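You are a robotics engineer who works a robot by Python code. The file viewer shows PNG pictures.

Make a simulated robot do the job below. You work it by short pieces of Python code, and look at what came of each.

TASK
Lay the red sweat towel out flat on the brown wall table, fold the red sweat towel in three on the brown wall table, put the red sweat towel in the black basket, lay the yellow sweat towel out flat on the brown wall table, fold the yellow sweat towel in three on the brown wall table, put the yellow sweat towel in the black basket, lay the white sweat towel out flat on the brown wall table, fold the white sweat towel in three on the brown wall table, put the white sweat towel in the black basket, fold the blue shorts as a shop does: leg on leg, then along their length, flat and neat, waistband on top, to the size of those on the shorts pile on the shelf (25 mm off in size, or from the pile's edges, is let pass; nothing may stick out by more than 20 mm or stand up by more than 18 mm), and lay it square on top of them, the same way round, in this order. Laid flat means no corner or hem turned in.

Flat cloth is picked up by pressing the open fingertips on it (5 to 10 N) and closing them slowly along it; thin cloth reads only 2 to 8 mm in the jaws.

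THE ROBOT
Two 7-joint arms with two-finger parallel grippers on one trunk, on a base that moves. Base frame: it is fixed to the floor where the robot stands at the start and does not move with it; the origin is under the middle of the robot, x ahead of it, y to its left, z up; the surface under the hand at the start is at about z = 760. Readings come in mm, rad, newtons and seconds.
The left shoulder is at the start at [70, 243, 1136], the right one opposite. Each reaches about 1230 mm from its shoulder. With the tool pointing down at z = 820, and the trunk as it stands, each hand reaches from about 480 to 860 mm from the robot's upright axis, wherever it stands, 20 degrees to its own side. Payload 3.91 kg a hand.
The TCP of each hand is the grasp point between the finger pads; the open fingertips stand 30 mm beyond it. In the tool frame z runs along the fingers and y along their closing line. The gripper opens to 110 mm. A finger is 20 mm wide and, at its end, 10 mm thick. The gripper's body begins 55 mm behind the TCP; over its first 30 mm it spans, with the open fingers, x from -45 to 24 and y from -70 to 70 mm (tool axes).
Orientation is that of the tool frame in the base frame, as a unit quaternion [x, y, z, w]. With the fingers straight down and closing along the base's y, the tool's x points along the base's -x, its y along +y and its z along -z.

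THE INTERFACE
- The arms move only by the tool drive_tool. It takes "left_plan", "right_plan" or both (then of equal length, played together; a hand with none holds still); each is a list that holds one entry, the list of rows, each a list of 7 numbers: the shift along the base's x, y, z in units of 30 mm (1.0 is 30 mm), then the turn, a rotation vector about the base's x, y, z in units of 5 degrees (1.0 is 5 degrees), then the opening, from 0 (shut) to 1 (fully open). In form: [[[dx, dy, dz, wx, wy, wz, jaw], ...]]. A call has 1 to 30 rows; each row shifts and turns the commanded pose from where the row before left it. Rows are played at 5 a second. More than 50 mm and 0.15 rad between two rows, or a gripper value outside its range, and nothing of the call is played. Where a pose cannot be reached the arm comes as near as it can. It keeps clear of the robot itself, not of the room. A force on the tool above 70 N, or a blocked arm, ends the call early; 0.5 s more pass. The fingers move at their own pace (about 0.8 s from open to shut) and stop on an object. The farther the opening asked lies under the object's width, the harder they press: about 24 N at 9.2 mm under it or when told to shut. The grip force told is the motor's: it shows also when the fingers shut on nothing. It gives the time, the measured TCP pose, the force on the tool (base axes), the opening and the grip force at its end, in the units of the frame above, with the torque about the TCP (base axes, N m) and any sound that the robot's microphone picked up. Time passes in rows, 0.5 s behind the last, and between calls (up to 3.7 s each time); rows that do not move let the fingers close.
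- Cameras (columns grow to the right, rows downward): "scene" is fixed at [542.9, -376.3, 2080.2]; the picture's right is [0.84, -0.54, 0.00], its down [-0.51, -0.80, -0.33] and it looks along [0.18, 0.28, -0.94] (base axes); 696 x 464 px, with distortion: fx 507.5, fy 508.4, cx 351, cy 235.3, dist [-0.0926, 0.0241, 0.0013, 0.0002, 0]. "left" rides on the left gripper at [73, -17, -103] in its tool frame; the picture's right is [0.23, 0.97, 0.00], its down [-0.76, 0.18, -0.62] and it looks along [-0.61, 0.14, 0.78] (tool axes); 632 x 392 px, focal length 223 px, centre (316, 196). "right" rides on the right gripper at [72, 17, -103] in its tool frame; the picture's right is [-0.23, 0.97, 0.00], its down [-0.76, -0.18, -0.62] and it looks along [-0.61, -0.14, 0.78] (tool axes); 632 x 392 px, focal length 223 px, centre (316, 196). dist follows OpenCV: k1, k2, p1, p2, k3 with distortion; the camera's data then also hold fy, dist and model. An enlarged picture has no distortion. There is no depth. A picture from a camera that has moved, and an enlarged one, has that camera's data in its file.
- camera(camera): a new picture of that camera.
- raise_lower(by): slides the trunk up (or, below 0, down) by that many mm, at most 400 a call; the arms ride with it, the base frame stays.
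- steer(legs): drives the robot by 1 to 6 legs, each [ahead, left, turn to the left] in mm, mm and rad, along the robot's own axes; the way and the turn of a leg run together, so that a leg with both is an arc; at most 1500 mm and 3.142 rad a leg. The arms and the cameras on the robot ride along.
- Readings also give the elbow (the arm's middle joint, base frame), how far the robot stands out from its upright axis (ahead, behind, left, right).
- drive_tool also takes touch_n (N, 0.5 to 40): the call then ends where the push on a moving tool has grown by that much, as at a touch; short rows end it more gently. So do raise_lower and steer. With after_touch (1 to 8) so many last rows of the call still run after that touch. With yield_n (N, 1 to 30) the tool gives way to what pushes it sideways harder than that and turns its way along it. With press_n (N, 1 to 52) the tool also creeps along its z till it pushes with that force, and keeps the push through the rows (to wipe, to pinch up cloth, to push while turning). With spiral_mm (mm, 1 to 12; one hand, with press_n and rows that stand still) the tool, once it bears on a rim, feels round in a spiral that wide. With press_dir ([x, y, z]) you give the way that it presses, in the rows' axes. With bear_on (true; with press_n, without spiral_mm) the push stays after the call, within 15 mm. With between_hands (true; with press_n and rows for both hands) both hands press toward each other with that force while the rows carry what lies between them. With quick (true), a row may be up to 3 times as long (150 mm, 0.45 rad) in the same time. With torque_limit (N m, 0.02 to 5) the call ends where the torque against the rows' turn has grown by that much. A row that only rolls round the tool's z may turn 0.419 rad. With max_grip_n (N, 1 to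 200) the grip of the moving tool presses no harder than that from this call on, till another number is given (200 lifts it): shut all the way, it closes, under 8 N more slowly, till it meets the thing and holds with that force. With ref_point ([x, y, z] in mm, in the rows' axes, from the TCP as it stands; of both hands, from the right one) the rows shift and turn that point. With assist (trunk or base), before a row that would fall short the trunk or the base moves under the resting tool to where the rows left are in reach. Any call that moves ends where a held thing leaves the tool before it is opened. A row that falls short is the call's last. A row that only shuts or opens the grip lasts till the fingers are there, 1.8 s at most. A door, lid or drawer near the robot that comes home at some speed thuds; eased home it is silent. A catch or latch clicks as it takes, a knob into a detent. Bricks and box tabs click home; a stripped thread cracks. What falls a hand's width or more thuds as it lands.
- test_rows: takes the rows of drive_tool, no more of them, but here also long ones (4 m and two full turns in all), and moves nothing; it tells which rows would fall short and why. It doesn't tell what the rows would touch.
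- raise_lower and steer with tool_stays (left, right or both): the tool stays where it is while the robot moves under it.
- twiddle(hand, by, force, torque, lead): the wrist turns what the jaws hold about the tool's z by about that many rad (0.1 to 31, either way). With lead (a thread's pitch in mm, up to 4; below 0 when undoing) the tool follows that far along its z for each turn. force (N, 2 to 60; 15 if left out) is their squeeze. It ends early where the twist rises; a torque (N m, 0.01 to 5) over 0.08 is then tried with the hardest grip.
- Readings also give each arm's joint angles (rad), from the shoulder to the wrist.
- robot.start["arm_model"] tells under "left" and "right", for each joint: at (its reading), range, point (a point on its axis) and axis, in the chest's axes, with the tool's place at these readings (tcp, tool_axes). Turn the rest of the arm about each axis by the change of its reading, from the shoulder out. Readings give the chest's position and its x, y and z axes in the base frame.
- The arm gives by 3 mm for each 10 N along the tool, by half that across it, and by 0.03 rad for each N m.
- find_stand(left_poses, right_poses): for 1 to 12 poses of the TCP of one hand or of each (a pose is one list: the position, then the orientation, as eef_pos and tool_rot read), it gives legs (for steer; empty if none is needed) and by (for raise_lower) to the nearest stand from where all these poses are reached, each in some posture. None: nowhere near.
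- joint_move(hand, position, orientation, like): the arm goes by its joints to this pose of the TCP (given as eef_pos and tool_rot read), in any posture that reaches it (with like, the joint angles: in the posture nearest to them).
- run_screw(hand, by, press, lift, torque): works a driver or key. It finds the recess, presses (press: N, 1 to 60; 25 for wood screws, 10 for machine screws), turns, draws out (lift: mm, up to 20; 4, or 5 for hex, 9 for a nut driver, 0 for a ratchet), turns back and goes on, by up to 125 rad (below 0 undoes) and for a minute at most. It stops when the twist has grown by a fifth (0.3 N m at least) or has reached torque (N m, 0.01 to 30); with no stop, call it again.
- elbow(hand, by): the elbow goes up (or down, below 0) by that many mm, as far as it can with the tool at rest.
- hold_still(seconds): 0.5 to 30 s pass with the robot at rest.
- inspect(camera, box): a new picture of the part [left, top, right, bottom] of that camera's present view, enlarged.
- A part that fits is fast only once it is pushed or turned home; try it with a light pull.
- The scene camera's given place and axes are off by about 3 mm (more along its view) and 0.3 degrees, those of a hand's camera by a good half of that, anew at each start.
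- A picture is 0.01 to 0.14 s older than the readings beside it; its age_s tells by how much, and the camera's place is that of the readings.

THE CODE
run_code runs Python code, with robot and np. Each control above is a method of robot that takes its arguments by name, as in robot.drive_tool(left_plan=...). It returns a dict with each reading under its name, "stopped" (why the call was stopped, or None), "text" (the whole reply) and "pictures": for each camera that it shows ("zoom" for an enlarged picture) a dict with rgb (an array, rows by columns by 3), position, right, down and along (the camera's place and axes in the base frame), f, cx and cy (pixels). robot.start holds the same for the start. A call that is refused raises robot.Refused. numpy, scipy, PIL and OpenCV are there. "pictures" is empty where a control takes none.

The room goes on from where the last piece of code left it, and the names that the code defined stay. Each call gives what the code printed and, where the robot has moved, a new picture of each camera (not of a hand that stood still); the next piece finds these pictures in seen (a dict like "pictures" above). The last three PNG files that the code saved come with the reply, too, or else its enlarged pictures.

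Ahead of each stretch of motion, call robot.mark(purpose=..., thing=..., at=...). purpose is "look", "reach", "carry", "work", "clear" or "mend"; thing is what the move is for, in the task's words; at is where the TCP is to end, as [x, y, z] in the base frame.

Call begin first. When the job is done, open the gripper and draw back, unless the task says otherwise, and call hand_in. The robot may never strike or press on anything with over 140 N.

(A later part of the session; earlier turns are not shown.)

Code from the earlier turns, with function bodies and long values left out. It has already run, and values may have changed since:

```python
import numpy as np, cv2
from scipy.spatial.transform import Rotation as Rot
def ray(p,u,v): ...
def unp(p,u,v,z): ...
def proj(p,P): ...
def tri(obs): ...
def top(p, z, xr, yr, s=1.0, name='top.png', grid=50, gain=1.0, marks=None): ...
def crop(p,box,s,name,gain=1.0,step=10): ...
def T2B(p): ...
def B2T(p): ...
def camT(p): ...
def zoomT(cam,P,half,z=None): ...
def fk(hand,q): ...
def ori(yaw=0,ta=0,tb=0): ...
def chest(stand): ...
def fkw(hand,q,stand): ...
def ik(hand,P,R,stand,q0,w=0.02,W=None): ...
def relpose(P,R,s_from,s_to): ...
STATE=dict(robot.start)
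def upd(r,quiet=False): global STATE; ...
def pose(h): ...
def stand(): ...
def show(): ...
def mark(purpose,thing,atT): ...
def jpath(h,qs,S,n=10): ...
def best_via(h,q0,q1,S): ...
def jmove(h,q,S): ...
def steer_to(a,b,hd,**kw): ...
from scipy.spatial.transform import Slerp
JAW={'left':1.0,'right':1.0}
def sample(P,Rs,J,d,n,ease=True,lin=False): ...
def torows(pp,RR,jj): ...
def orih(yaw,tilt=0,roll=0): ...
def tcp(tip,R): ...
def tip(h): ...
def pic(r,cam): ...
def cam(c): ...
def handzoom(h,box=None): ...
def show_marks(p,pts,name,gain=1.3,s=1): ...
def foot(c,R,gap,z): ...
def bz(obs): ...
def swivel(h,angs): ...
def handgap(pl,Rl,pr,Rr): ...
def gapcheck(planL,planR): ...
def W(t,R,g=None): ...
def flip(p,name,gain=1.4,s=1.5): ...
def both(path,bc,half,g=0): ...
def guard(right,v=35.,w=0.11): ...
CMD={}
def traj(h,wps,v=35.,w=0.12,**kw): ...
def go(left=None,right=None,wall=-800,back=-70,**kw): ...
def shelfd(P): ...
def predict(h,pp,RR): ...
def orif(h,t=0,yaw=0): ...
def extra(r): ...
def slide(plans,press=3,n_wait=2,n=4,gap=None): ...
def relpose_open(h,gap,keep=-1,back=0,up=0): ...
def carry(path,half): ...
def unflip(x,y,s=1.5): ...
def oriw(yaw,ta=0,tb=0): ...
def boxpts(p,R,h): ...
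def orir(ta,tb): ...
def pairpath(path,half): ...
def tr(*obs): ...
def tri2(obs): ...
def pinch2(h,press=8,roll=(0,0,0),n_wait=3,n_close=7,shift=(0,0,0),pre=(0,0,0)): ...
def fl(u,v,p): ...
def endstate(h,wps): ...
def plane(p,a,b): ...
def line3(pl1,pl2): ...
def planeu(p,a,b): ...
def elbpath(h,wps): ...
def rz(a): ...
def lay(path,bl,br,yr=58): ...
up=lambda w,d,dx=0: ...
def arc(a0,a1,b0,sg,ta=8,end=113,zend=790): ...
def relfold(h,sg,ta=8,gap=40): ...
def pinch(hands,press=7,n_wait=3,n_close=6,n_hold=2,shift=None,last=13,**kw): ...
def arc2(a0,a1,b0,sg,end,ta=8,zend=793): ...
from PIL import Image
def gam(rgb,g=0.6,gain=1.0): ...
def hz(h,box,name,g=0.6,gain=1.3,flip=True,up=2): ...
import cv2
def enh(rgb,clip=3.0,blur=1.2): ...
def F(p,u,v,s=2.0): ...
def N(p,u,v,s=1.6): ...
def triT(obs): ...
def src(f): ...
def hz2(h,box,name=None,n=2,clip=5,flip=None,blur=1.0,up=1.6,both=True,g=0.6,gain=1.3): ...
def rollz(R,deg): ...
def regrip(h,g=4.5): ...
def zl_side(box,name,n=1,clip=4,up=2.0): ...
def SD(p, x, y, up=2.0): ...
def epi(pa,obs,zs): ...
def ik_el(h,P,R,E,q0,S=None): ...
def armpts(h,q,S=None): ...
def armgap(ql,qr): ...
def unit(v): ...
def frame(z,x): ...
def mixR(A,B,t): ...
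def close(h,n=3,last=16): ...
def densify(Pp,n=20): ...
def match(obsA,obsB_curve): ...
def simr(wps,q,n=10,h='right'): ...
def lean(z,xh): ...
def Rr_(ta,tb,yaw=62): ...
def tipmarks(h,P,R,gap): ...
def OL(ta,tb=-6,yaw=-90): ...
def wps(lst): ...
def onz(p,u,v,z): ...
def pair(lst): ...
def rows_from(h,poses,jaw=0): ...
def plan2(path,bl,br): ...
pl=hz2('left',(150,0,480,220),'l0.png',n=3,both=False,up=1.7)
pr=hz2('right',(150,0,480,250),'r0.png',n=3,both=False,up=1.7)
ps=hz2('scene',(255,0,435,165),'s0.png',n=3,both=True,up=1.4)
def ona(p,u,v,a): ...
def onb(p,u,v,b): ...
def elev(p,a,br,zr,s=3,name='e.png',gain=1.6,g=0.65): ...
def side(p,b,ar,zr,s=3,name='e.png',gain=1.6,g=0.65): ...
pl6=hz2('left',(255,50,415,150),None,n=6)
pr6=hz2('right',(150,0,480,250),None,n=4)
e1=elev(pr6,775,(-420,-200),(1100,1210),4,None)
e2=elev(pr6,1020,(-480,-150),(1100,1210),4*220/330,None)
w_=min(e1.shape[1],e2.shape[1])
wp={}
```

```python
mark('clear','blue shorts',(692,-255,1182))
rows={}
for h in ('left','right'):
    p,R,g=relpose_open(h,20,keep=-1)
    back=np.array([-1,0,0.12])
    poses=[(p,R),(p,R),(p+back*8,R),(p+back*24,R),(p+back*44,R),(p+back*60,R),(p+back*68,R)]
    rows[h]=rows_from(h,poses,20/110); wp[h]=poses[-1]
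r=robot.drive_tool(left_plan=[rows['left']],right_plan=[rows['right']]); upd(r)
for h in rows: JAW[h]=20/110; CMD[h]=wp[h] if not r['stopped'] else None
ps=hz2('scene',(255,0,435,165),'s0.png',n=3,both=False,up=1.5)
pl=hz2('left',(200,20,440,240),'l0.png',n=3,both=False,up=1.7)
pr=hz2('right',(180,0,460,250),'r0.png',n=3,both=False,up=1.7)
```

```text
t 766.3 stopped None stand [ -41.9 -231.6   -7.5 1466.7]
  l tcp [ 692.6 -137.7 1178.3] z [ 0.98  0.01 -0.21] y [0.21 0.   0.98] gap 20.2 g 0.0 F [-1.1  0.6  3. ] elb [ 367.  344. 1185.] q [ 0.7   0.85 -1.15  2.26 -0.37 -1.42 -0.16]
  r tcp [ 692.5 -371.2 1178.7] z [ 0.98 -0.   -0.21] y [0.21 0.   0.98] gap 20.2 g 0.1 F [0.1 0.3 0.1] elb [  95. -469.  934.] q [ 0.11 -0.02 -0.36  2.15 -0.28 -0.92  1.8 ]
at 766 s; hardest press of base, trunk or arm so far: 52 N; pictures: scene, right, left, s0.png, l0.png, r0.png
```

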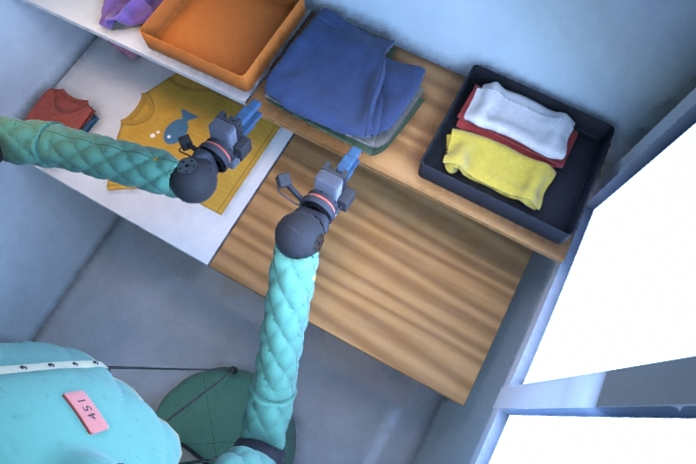

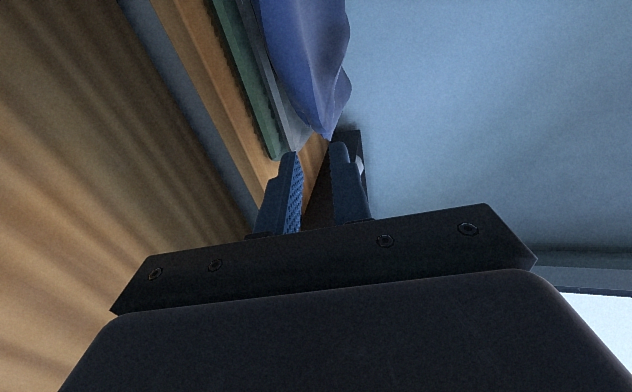

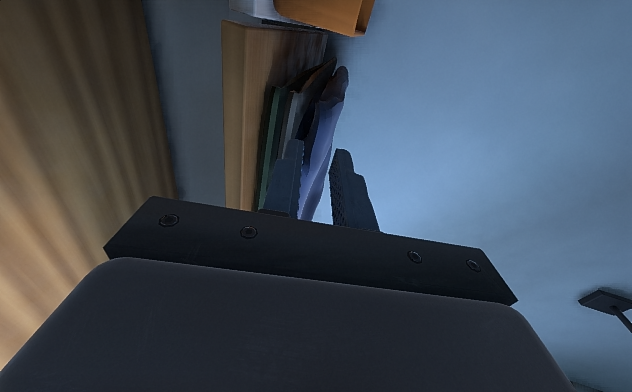

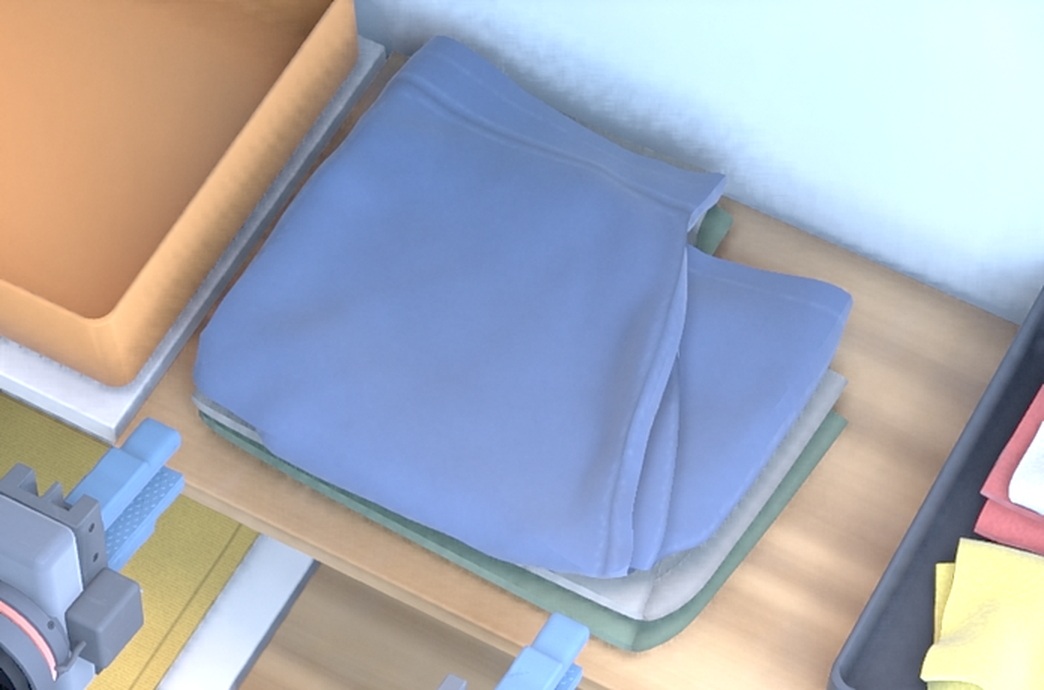

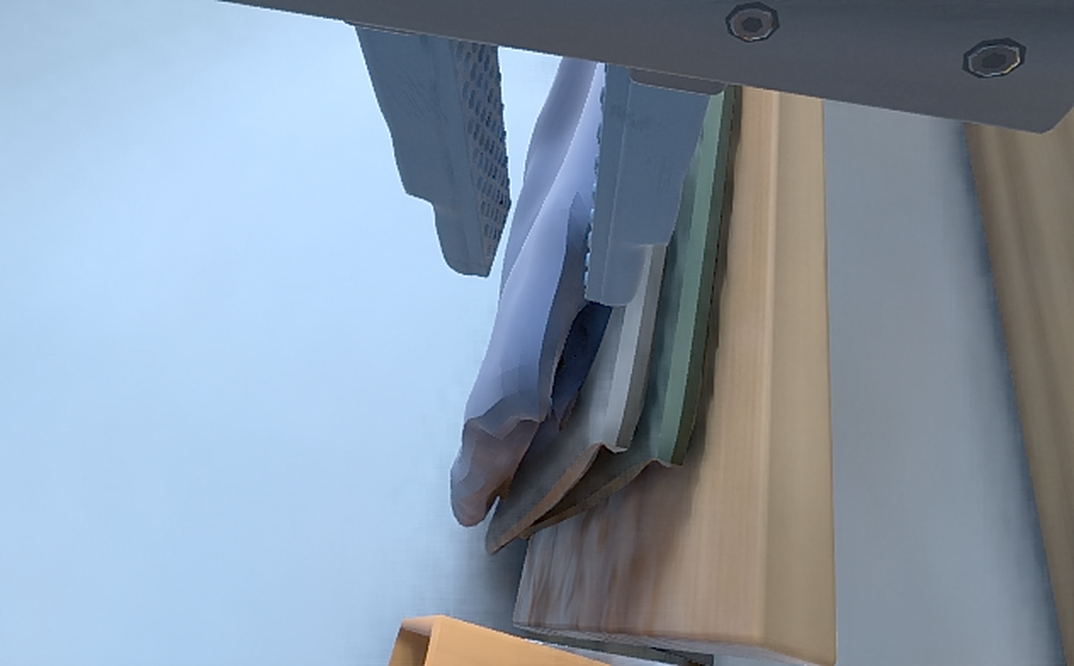

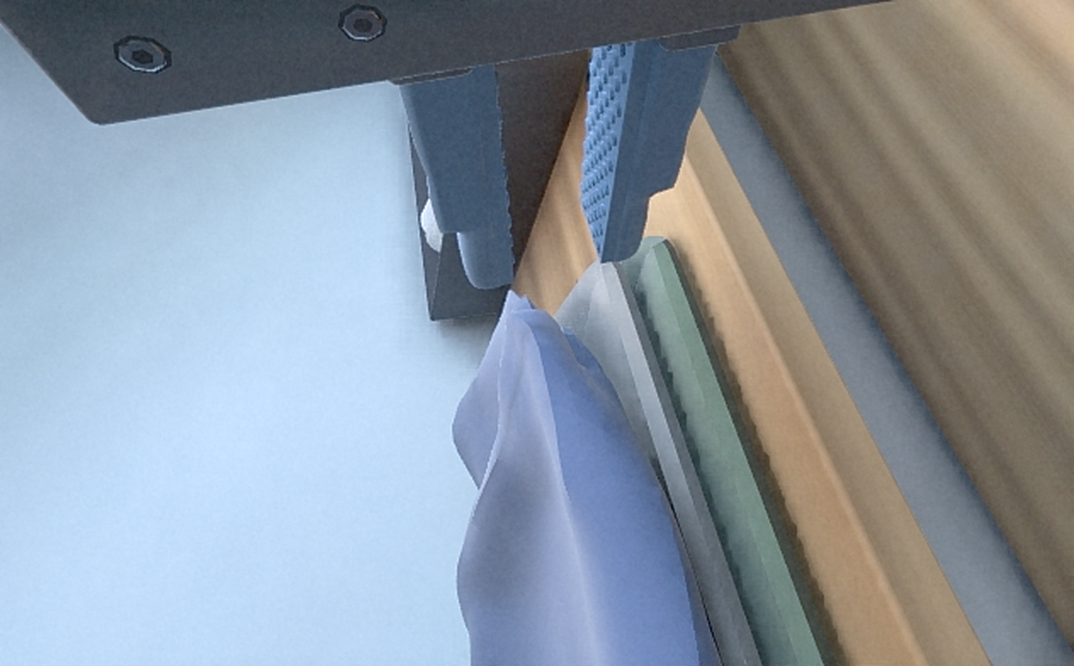

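```python
pl7=hz2('left',(200,30,440,240),None,n=5)
pr7=hz2('right',(200,0,440,170),None,n=5)
print(pl7['position'],pr7['position'])
e1=elev(pl7,780,(-290,-80),(1100,1210),4.5,'e1.png',gain=1.7)
e2=elev(pr7,780,(-420,-270),(1100,1220),5.5,'e2.png',gain=1.6)
_=top(ps,1165,(720,1080),(-460,-70),2.6,'t1.png',grid=25,gain=1.3)
```

```text
[ 587.38  -65.53 1182.6 ] [ 594.64 -299.02 1217.  ]
at 766 s; hardest press of base, trunk or arm so far: 52 N; pictures: e1.png, e2.png, t1.png
```

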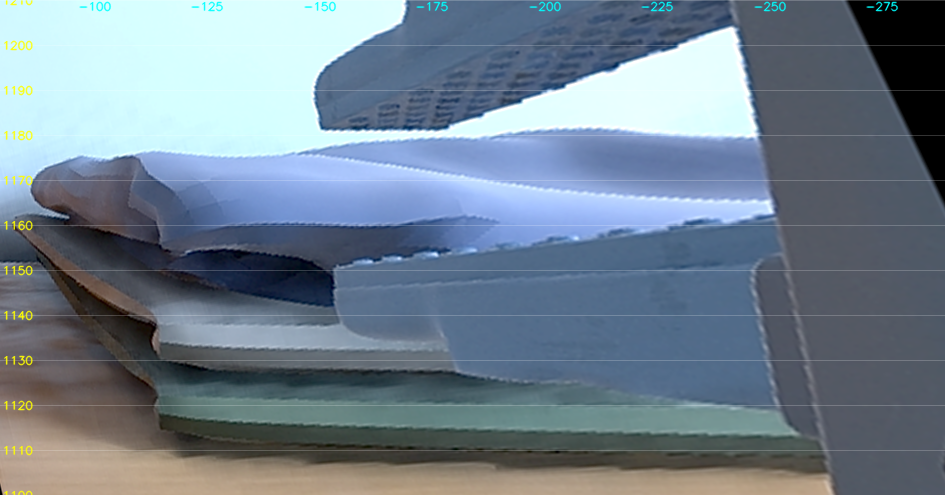

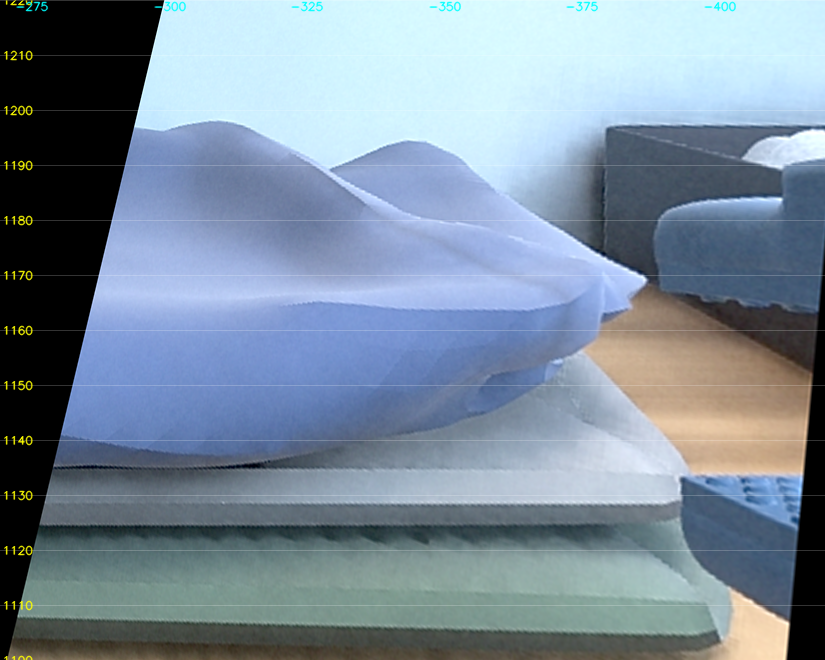

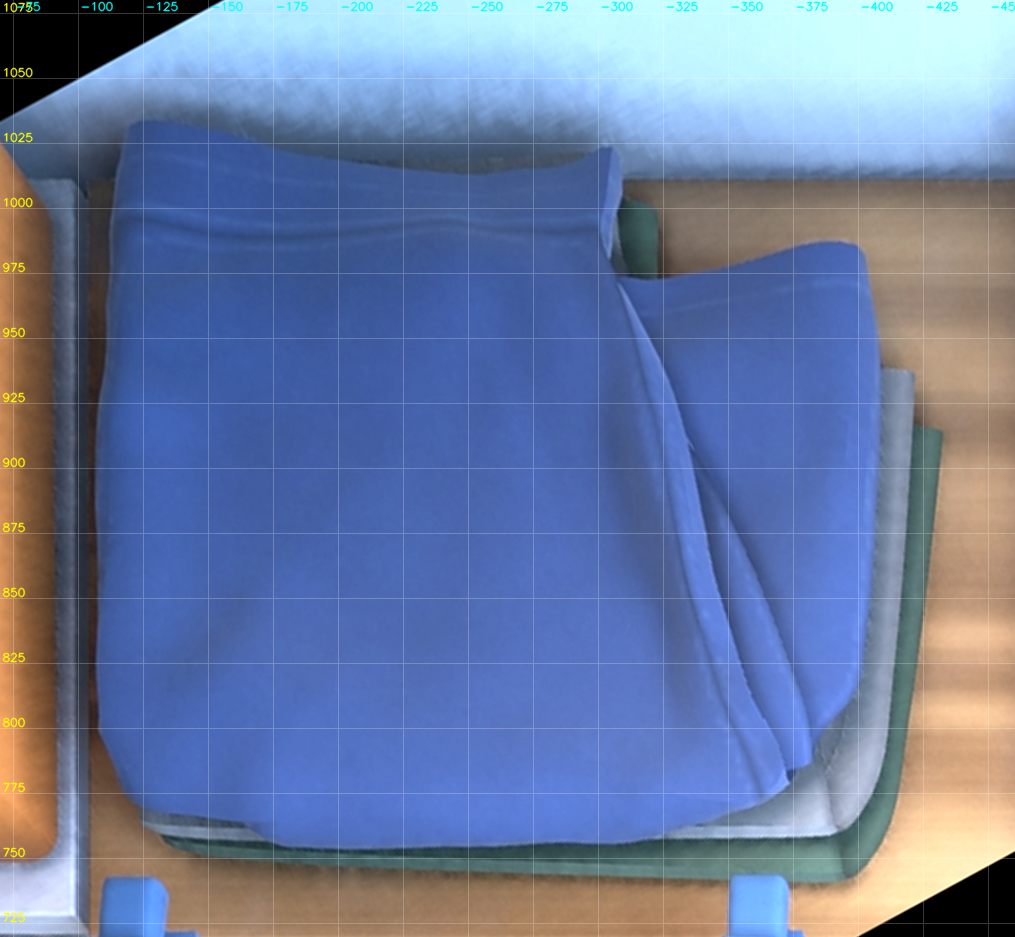

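```python
SIL0={'l':pl7,'r':pr7,'s':ps}
Rp=ori(-90,42,0)
wR=[W((745,-360,1215),ori(-90,68,0),12),W((870,-318,1255),Rp,0)]
simr(wR+[W((915,-314,1150),Rp,0)],np.array(STATE['right_joint angles']),8,'right')
print(handgap(*pose('left'),tcp((870,-318,1255),Rp),Rp))
```

```text
[ 0.23 -0.09 -0.37  2.12 -0.25 -1.16  1.76] 0.0 elb [ 163. -440.  952.] wr [ 526. -349. 1284.] shelf 119
[ 0.34 -0.14 -0.35  2.06 -0.23 -1.34  1.73] 0.0 elb [ 218. -421.  975.] wr [ 563. -338. 1328.] shelf 122
[ 0.45 -0.19 -0.33  1.96 -0.22 -1.48  1.71] 0.0 elb [ 275. -403. 1007.] wr [ 614. -325. 1366.] shelf 129
[ 0.57 -0.23 -0.3   1.83 -0.2  -1.58  1.71] 0.0 elb [ 324. -388. 1043.] wr [ 668. -312. 1398.] shelf 145
[ 0.66 -0.26 -0.27  1.71 -0.19 -1.67  1.71] 0.0 elb [ 360. -379. 1076.] wr [ 716. -304. 1421.] shelf 161
[ 0.67 -0.26 -0.26  1.64 -0.18 -1.63  1.71] 0.0 elb [ 367. -380. 1082.] wr [ 738. -302. 1409.] shelf 149
[ 0.65 -0.25 -0.26  1.59 -0.18 -1.56  1.72] 0.0 elb [ 359. -382. 1074.] wr [ 754. -301. 1371.] shelf 110
[ 0.61 -0.24 -0.27  1.53 -0.18 -1.46  1.73] 0.0 elb [ 344. -386. 1060.] wr [ 765. -300. 1317.] shelf 57
151.48569472223733
at 766 s; hardest press of base, trunk or arm so far: 52 N; pictures: none, as the robot has not moved
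```

```python
mark('reach','blue shorts',tcp((870,-318,1255),Rp))
wR=[W((745,-360,1215),ori(-90,68,0),14),W((870,-318,1255),Rp,12)]
go(right=wR,v=35,tail=1)
prA=hz2('right',(0,0,520,300),'r0.png',n=6,both=True,up=1.5)
psA=hz2('scene',(255,0,435,165),'s0.png',n=3,both=False,up=1.4)
```

```text
t 768.6 stopped None stand [ -41.9 -231.6   -7.5 1466.7]
  l tcp [ 692.1 -137.7 1178.7] z [ 0.98  0.01 -0.21] y [0.21 0.   0.98] gap 20.2 g 0.0 F [-1.   0.8  3.3] elb [ 367.  344. 1184.] q [ 0.7   0.85 -1.15  2.27 -0.37 -1.43 -0.16]
  r tcp [ 849.1 -318.2 1273.9] z [ 0.67 -0.   -0.74] y [0.74 0.   0.67] gap 13.4 g 0.1 F [0.2 0.2 0. ] elb [ 362. -420. 1071.] q [ 0.66 -0.18 -0.32  1.75 -0.12 -1.7   1.77]
["right joints allow a turn about the tool's z of: [0.175, -6.283]", 'hardest press of base, trunk or arm so far: 52 N', 'stops so far: 3']
at 769 s; hardest press of base, trunk or arm so far: 52 N; pictures: scene, right, r0.png, s0.png
```

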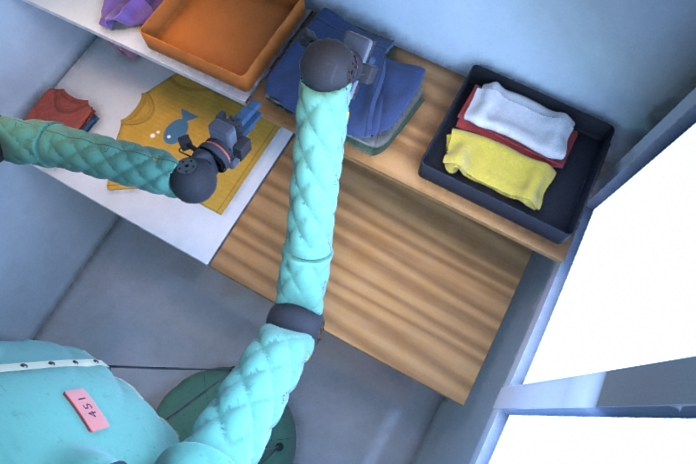

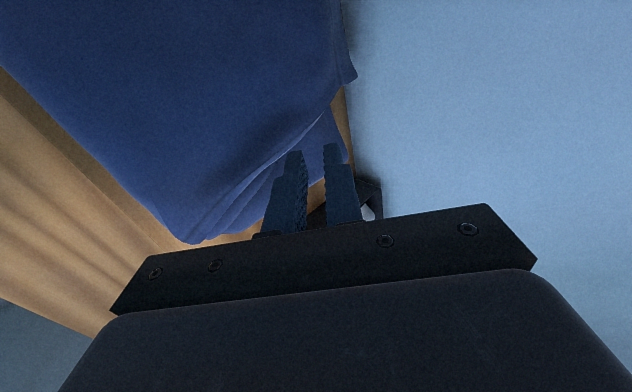

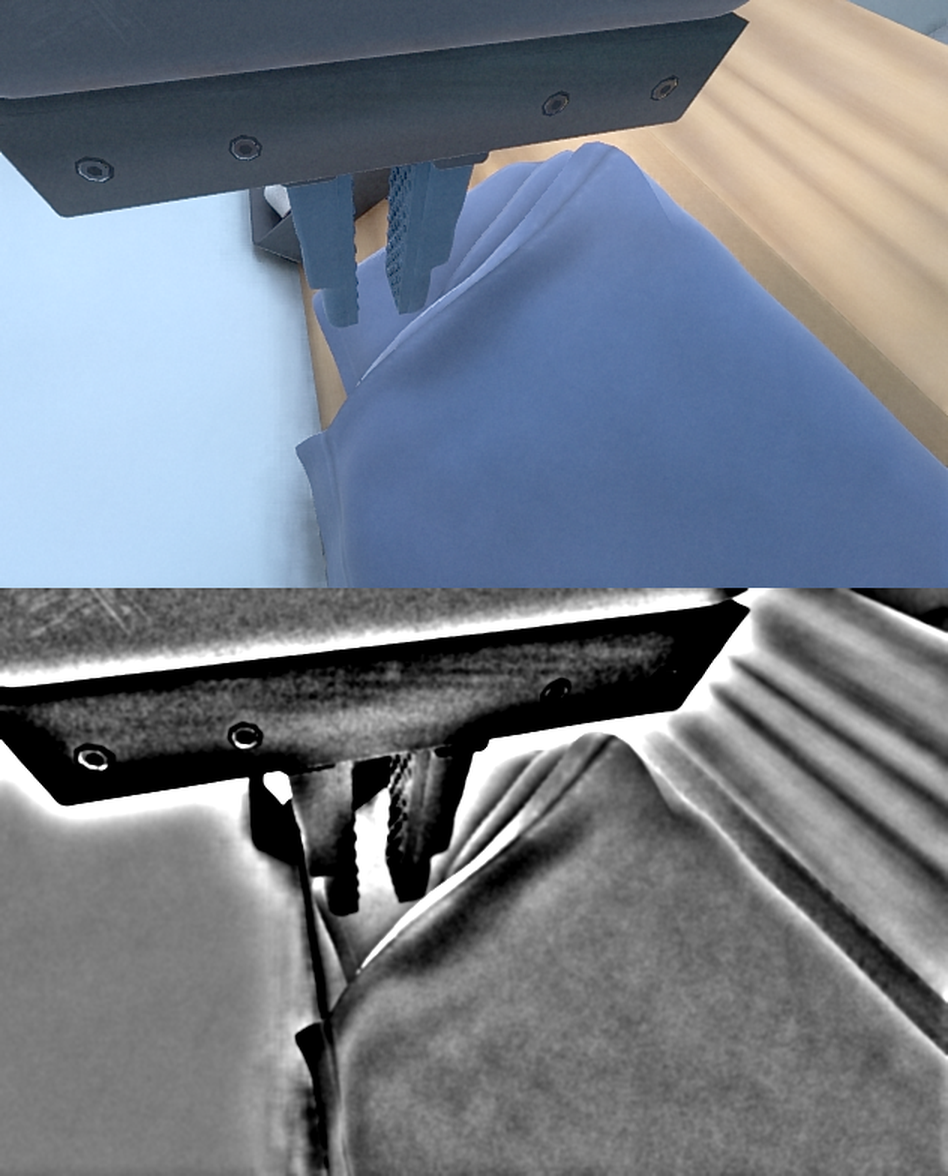

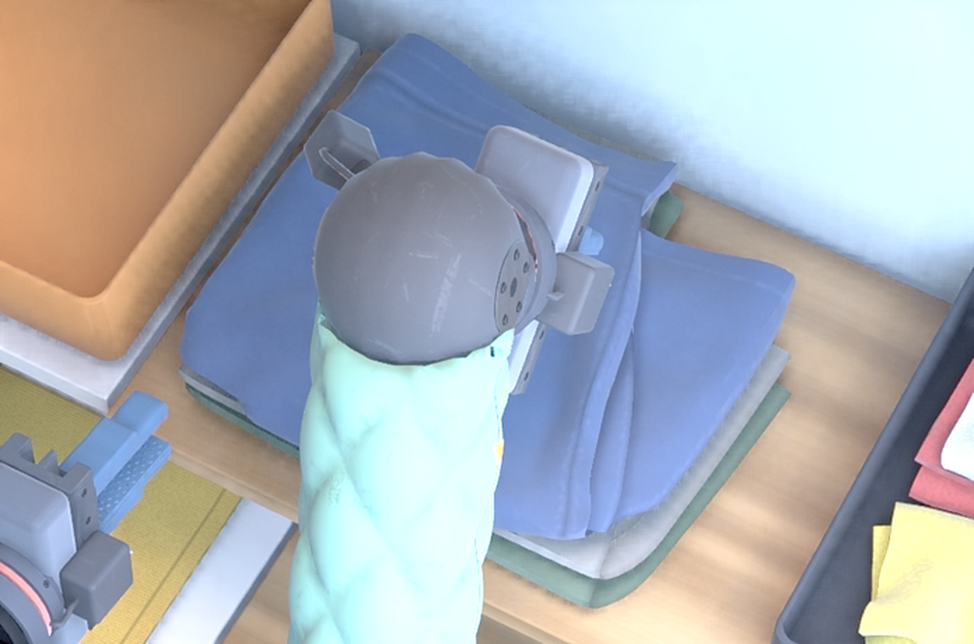

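```python
from scipy.ndimage import gaussian_filter as gf
prA=hz2('right',(0,0,420,260),None,n=14)
def rect(p,z,A,B):
    uv=proj(p,np.stack([A,B,np.broadcast_to(z,A.shape).astype(float)],-1)).astype(np.float32)
    rgb=p['rgb'].astype(np.float32); H,W_=rgb.shape[:2]
    g=np.log(rgb.sum(2)+5)
    im=cv2.remap(g,uv[...,0],uv[...,1],cv2.INTER_LINEAR)
    ok=(uv[...,0]>1)&(uv[...,0]<W_-2)&(uv[...,1]>1)&(uv[...,1]<H-2)
    return im,ok
def sweep(p1,p2,ar,br,zs,s1=1.6,s2=7,win=11):
    A,B=np.meshgrid(np.arange(ar[1],ar[0],-1.),np.arange(br[1],br[0],-1.),indexing='ij'); C=[]
    for z in zs:
        o=[]
        for p in (p1,p2):
            im,ok=rect(p,z,A,B); m=ok.astype(float)
            h=gf(im*m,s1)/(gf(m,s1)+1e-6)-gf(im*m,s2)/(gf(m,s2)+1e-6); h=h/np.sqrt(gf(h*h*m,6)+1e-7); o.append(h*m)
        C.append(gf(o[0]*o[1],win)/np.sqrt(gf(o[0]**2,win)*gf(o[1]**2,win)+1e-9))
    return A,B,np.array(C)
zs=np.arange(1135,1196,1.5)
A,B,C=sweep(SIL0['s'],prA,(750,1045),(-420,-200),zs)
Z=zs[C.argmax(0)]; Q=C.max(0)
print('      '+' '.join('%7d'%b for b in B[0,10::15]))
for i in range(15,A.shape[0],20):
    print('%5d '%A[i,0]+' '.join(('%4d/%02d'%(Z[i,j],Q[i,j]*100) if Q[i,j]>0.3 else '   .   ') for j in range(10,A.shape[1],15)))
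print(prA['position'])
```

```text
-210    -225    -240    -255    -270    -285    -300    -315    -330    -345    -360    -375    -390    -405
 1030    .       .    1186/35 1186/44 1195/46 1195/67 1192/70 1180/65 1177/67 1174/60 1172/60 1177/72 1177/69 1175/66
 1010    .       .       .       .       .       .    1195/34 1189/47 1187/68 1187/61 1189/58 1193/66 1195/61 1195/57
  990    .       .       .    1159/39 1160/35    .       .       .    1195/30 1195/33    .       .       .    1142/38
  970    .       .       .       .    1169/43 1174/36    .       .       .    1195/40 1195/32 1195/36 1192/35    .   
  950    .       .       .    1174/39 1175/66 1178/75 1180/55    .    1195/39 1195/30 1168/44 1168/58 1169/44    .   
  930    .       .       .    1172/52 1174/67 1180/76 1181/81 1181/73 1180/75 1178/58 1172/52 1172/45 1195/34    .   
  910    .       .       .    1172/61 1171/76 1171/76 1178/72 1181/85 1180/76 1180/52 1135/39 1135/36    .       .   
  890    .    1195/34 1169/34 1174/50 1171/66 1169/75 1171/82 1178/84 1180/82 1180/53    .       .       .    1192/33
  870    .    1172/41 1169/63 1169/67 1169/71 1168/81 1169/88 1172/86 1178/83 1178/52    .       .       .       .   
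  850    .    1174/55 1171/66 1171/68 1169/59 1166/68 1166/83 1171/88 1177/84 1175/65 1150/55 1148/53    .       .   
  830    .    1178/51 1174/74 1171/72 1169/53 1166/57 1166/72 1168/89 1174/85 1175/85 1174/68 1171/69 1169/41    .   
  810    .    1174/33 1175/62 1174/66 1171/64 1168/62 1168/65 1169/81 1172/87 1174/87 1174/82 1172/66 1177/52 1177/39
  790    .       .    1174/47 1174/61 1174/72 1171/57 1171/42 1171/55 1174/61 1174/59 1174/62 1177/50 1177/61 1154/57
  770 1175/33 1174/45 1175/37 1159/36 1160/42 1160/38    .    1138/31    .    1190/33    .    1178/35 1178/42 1151/60
[ 792.14 -245.84 1362.  ]
at 769 s; hardest press of base, trunk or arm so far: 52 N; pictures: 1224_zoom.png, 1225_zoom.png, 1226_zoom.png
```

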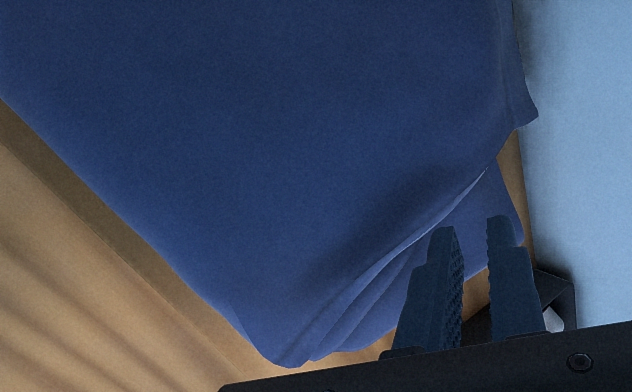

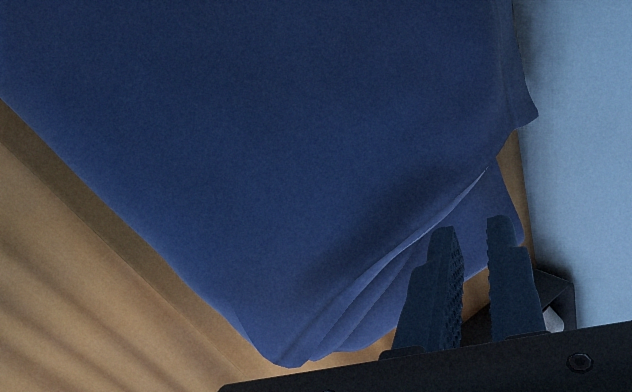

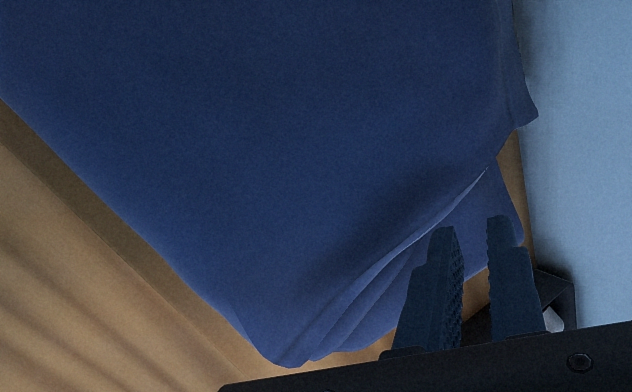

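```python
mark('work','blue shorts',tcp((924,-315,1162),Rp))
go(right=[W((905,-316,1228),Rp,12),W((924,-315,1196),Rp,12)],v=30,quiet=True)
j=JAW['right']
dn=[[0,0,-6/30,0,0,0,j]]*7
upr=[[0,0,0,0,0,0,j],[0,0,12/30,0,0,0,j],[0,0,18/30,0,0,0,j],[*(T2B((-10,0,18))/30).tolist(),0,0,0,j]]
r=robot.drive_tool(right_plan=[dn+upr],touch_n=5,after_touch=4); upd(r); extra(r); CMD['right']=None
print(r['stopped'],tip('right').round(1))
pl8=hz2('left',(200,30,440,240),None,n=5)
e1=elev(SIL0['l'],780,(-260,-80),(1130,1205),5,None,gain=1.7); e2=elev(pl8,780,(-260,-80),(1130,1205),5,None,gain=1.7)
Image.fromarray(np.vstack([e1,e2])).save('e1.png')
```

```text
["right joints allow a turn about the tool's z of: [0.175, -6.283]", 'hardest press of base, trunk or arm so far: 52 N', 'stops so far: 3']
t 773.6 stopped None stand [ -41.9 -231.6   -7.5 1467.1]
  l tcp [ 692.5 -136.9 1178.8] z [ 0.98  0.01 -0.21] y [0.21 0.   0.98] gap 20.2 g 0.1 F [-1.4  0.9  3.1] elb [ 366.  345. 1185.] q [ 0.7   0.85 -1.15  2.27 -0.37 -1.42 -0.16]
  r tcp [ 893.4 -314.5 1231.9] z [ 0.67 -0.   -0.74] y [0.74 0.   0.67] gap 13.4 g 0.0 F [0.4 0.3 0.2] elb [ 364. -416. 1075.] q [ 0.67 -0.19 -0.3   1.62 -0.12 -1.58  1.76]
['a touch in row 7; it went on from row 8']
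None [ 913.4 -314.6 1209.6]
at 774 s; hardest press of base, trunk or arm so far: 52 N; pictures: scene, right, e1.png
```

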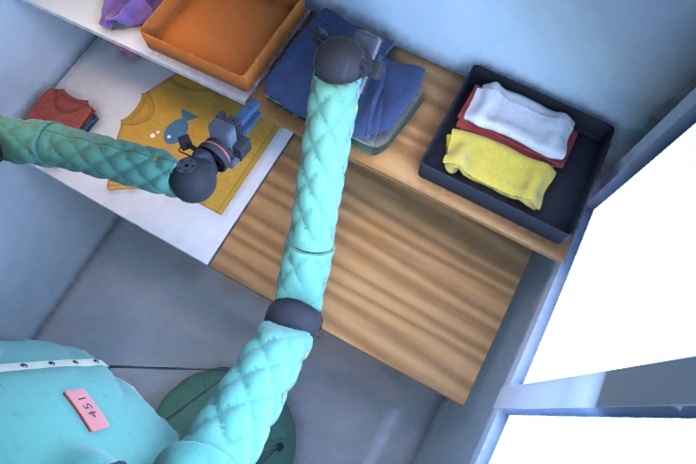

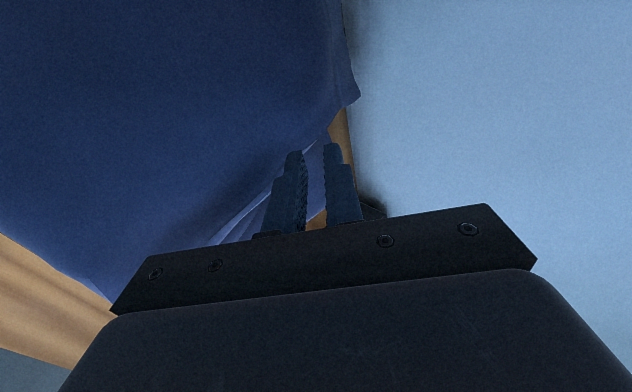

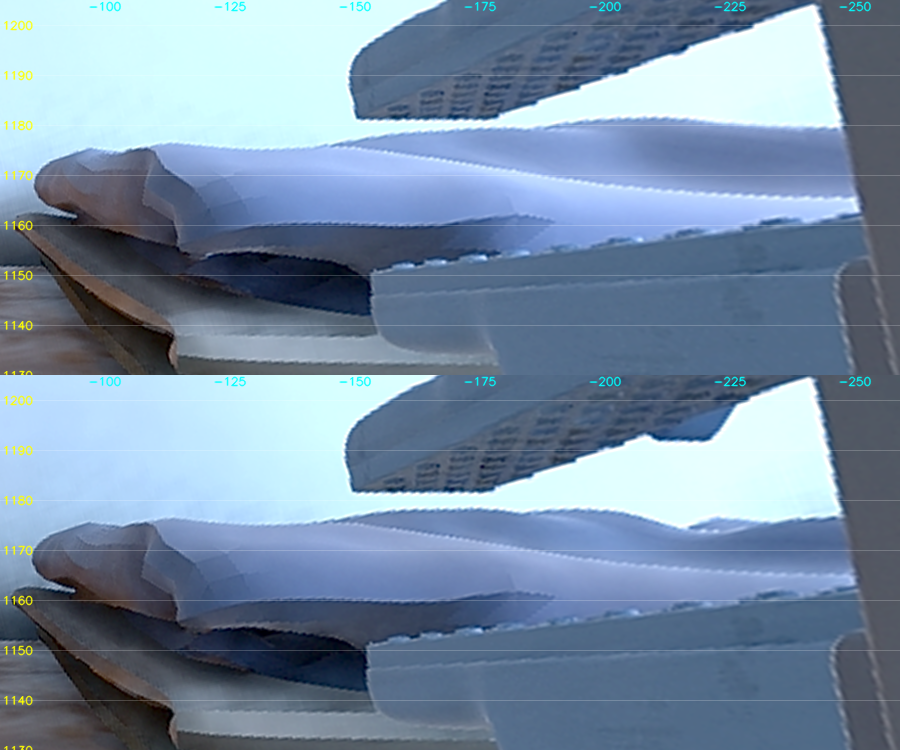

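```python
r=robot.hold_still(seconds=4); upd(r,True)
pl9=hz2('left',(200,30,440,240),None,n=5)
prB=hz2('right',(0,0,420,260),None,n=12)
e1=elev(pl8,780,(-260,-80),(1130,1205),5,None,gain=1.7); e2=elev(pl9,780,(-260,-80),(1130,1205),5,None,gain=1.7)
Image.fromarray(np.vstack([e1,e2])).save('e1.png')
zs=np.arange(1140,1196,1.)
def table_(A,B,C,zs,thr=0.35,di=20,dj=15):
    Z=zs[C.argmax(0)]; Q=C.max(0)
    print('      '+' '.join('%7d'%b for b in B[0,10::dj]))
    for i in range(15,A.shape[0],di):
        print('%5d '%A[i,0]+' '.join(('%4d/%02d'%(Z[i,j],Q[i,j]*100) if Q[i,j]>thr else '   .   ') for j in range(10,A.shape[1],dj)))
A,B,C=sweep(prA,prB,(750,1045),(-380,-200),zs); table_(A,B,C,zs)
A,B,C=sweep(SIL0['s'],prB,(750,1045),(-380,-200),zs); table_(A,B,C,zs)
print(prB['position'])
```

```text
-210    -225    -240    -255    -270    -285    -300    -315    -330    -345    -360    -375
 1030 1144/68 1144/77 1144/85 1140/91 1140/91 1161/89 1161/88 1161/89 1169/88 1164/91 1156/91 1170/91
 1010 1161/70 1158/78 1155/86 1150/92 1152/91 1169/89 1169/89 1166/90 1161/90 1144/91 1175/87 1180/89
  990 1181/74 1178/82 1175/88 1170/93 1172/91 1182/90 1180/88 1175/90 1172/90 1189/87 1194/87 1191/86
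  970 1195/74 1195/82 1192/90 1190/94 1189/92 1189/86 1163/86 1159/83 1195/80 1195/67 1195/60 1195/60
  950 1195/68 1195/78 1195/84 1195/84 1195/87 1186/88 1176/77 1195/61 1191/45    .       .       .   
  930 1163/61 1163/64 1163/64 1173/66 1195/75 1189/79 1158/66    .       .       .       .       .   
  910 1174/55 1166/57 1189/60 1178/69 1177/78 1177/82 1158/69 1140/45 1140/39    .       .       .   
  890 1191/41 1189/37 1189/35 1192/59 1192/77 1180/82 1167/78 1161/70 1151/73 1140/65    .       .   
  870 1142/41    .       .    1192/51 1192/75 1194/83 1191/83 1181/79 1169/85 1163/81 1156/56 1156/44
  850 1148/36 1148/35 1158/35 1195/36 1194/45 1161/63 1194/78 1183/82 1170/90 1163/85 1157/63 1156/46
  830    .    1149/43 1159/55    .       .    1160/58 1158/77 1163/90 1151/89 1140/80 1140/50    .   
  810    .       .    1162/44 1162/40 1158/39 1158/59 1158/77 1158/85 1140/78 1140/49    .       .   
  790    .       .       .    1156/41 1167/62 1164/78 1160/82 1160/73 1148/54    .       .       .   
  770    .       .       .       .    1157/40 1159/66 1159/74 1153/57 1140/42    .       .       .   
         -210    -225    -240    -255    -270    -285    -300    -315    -330    -345    -360    -375
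 1030    .       .       .    1187/39 1190/51 1190/61 1183/66 1177/70 1176/68 1176/61 1174/68 1175/80
 1010    .       .       .       .       .       .       .    1184/42 1185/67 1186/64 1188/60 1195/68
  990    .       .       .       .       .       .       .       .       .    1191/35    .       .   
  970    .       .       .       .    1166/36 1174/35    .       .       .    1195/43 1192/51 1181/55
  950    .       .       .       .    1173/47 1179/66 1180/52 1148/38 1148/36 1160/47 1195/51 1195/40
  930    .       .       .    1173/41 1175/58 1181/61 1181/46    .       .       .    1181/41 1173/40
  910    .       .    1177/35 1175/63 1173/70 1171/62    .       .       .       .       .    1189/46
  890    .    1195/37 1185/43 1173/66 1171/71 1169/69 1174/69 1174/65 1173/44 1176/42    .       .   
  870    .       .    1173/41 1173/58 1170/65 1171/71 1176/83 1177/91 1177/84 1177/59    .       .   
  850    .    1167/44 1167/49 1169/44 1169/42 1166/52 1167/63 1176/81 1176/81 1175/50 1154/35    .   
  830    .    1169/44 1169/56    .       .    1164/36 1164/62 1168/82 1169/65    .       .       .   
  810    .       .    1172/40 1169/48 1168/42 1164/45 1166/50 1167/66 1167/39    .       .       .   
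  790    .       .       .    1168/45 1169/62 1169/46    .    1169/47 1171/41    .       .       .   
  770    .       .       .       .    1175/35 1176/44    .       .       .       .       .       .   
[ 836.64 -242.2  1319.6 ]
at 778 s; hardest press of base, trunk or arm so far: 52 N; pictures: scene, e1.png
```

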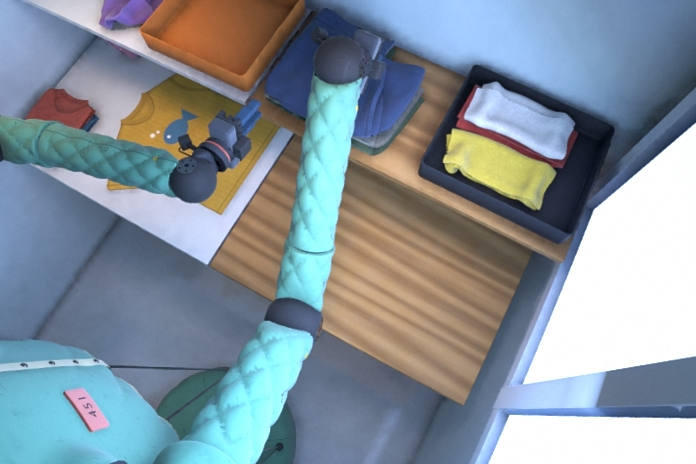

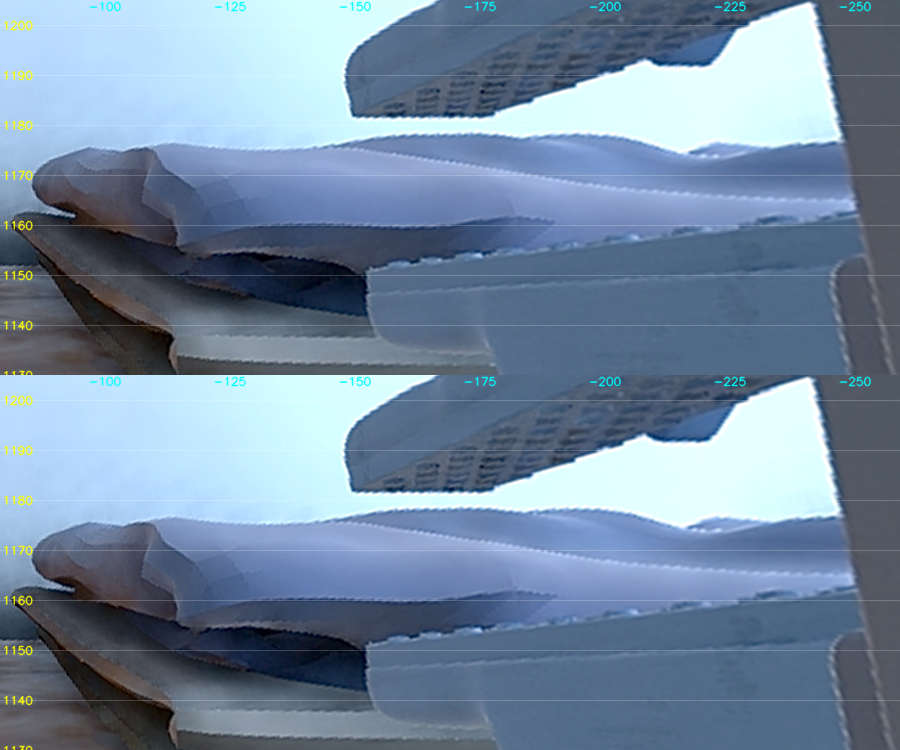

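```python
def patposes(h,spots,R,zlow=1151,hop=1186,gap=13.4,end=None):
    """spots: (a,b) where the lower fingertip is to press"""
    off=-R[:,1]*(gap/2+10); poses=[]
    for a,b in spots:
        t=np.array([a,b,0.])-off
        for z in (hop,1166,zlow+3,zlow,zlow,1168,hop):
            poses.append((tcp(t+[0,0,z],R),R))
    return poses
def densify(h,poses,step=40):
    p0,R0=CMD[h] if CMD.get(h) is not None else pose(h); out=[]
    for p,R in poses:
        n=max(1,int(np.ceil(np.linalg.norm(p-p0)/step)),int(np.ceil(Rot.from_matrix(R@R0.T).magnitude()/0.13)))
        S=Slerp([0,1],Rot.from_matrix([R0,R]))
        for i in range(1,n+1): out.append((p0+(p-p0)*i/n,S(i/n).as_matrix()))
        p0,R0=p,R
    return out
PR=densify('right',patposes('right',[(942,-284),(928,-236),(856,-324)],Rp)+[(tcp((850,-330,1225),Rp),Rp)])
print(len(PR),[round(handgap(*pose('left'),p,R)) for p,R in PR[::3]])
print(min(shelfd(boxpts(p,R,'right')).min() for p,R in PR), min(boxpts(p,R,'right')[:,2].min() for p,R in PR))
```

```text
26 [155, 139, 147, 137, 113, 137, 130, 116, 130]
68.85569369752216 1183.8556936975222
at 778 s; hardest press of base, trunk or arm so far: 52 N; pictures: none, as the robot has not moved
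```

```python
mark('work','blue shorts',PR[-1][0])
r=robot.drive_tool(right_plan=[rows_from('right',PR,JAW['right'])]); upd(r); extra(r); CMD['right']=None
pl10=hz2('left',(200,30,440,240),None,n=5)
e1=elev(pl9,780,(-260,-80),(1130,1205),5,None,gain=1.7); e2=elev(pl10,780,(-260,-80),(1130,1205),5,None,gain=1.7)
Image.fromarray(np.vstack([e1,e2])).save('e1.png')
prC=hz2('right',(0,0,520,300),'r0.png',n=6,both=True,up=1.5)
```

```text
t 783.2 stopped None stand [ -41.9 -231.6   -7.5 1467.5]
  l tcp [ 691.8 -137.3 1179.2] z [ 0.98  0.01 -0.21] y [0.21 0.   0.98] gap 20.2 g 0.1 F [-1.1  0.7  2.7] elb [ 366.  345. 1185.] q [ 0.7   0.85 -1.15  2.27 -0.37 -1.42 -0.16]
  r tcp [ 829.4 -330.8 1247.9] z [ 0.67 -0.   -0.74] y [ 0.74 -0.    0.67] gap 13.4 g 0.0 F [ 0.2  0.4 -0.2] elb [ 350. -481. 1056.] q [ 0.64 -0.06 -0.41  1.8  -0.01 -1.7   1.87]
at 783 s; hardest press of base, trunk or arm so far: 52 N; pictures: scene, right, e1.png, r0.png
```

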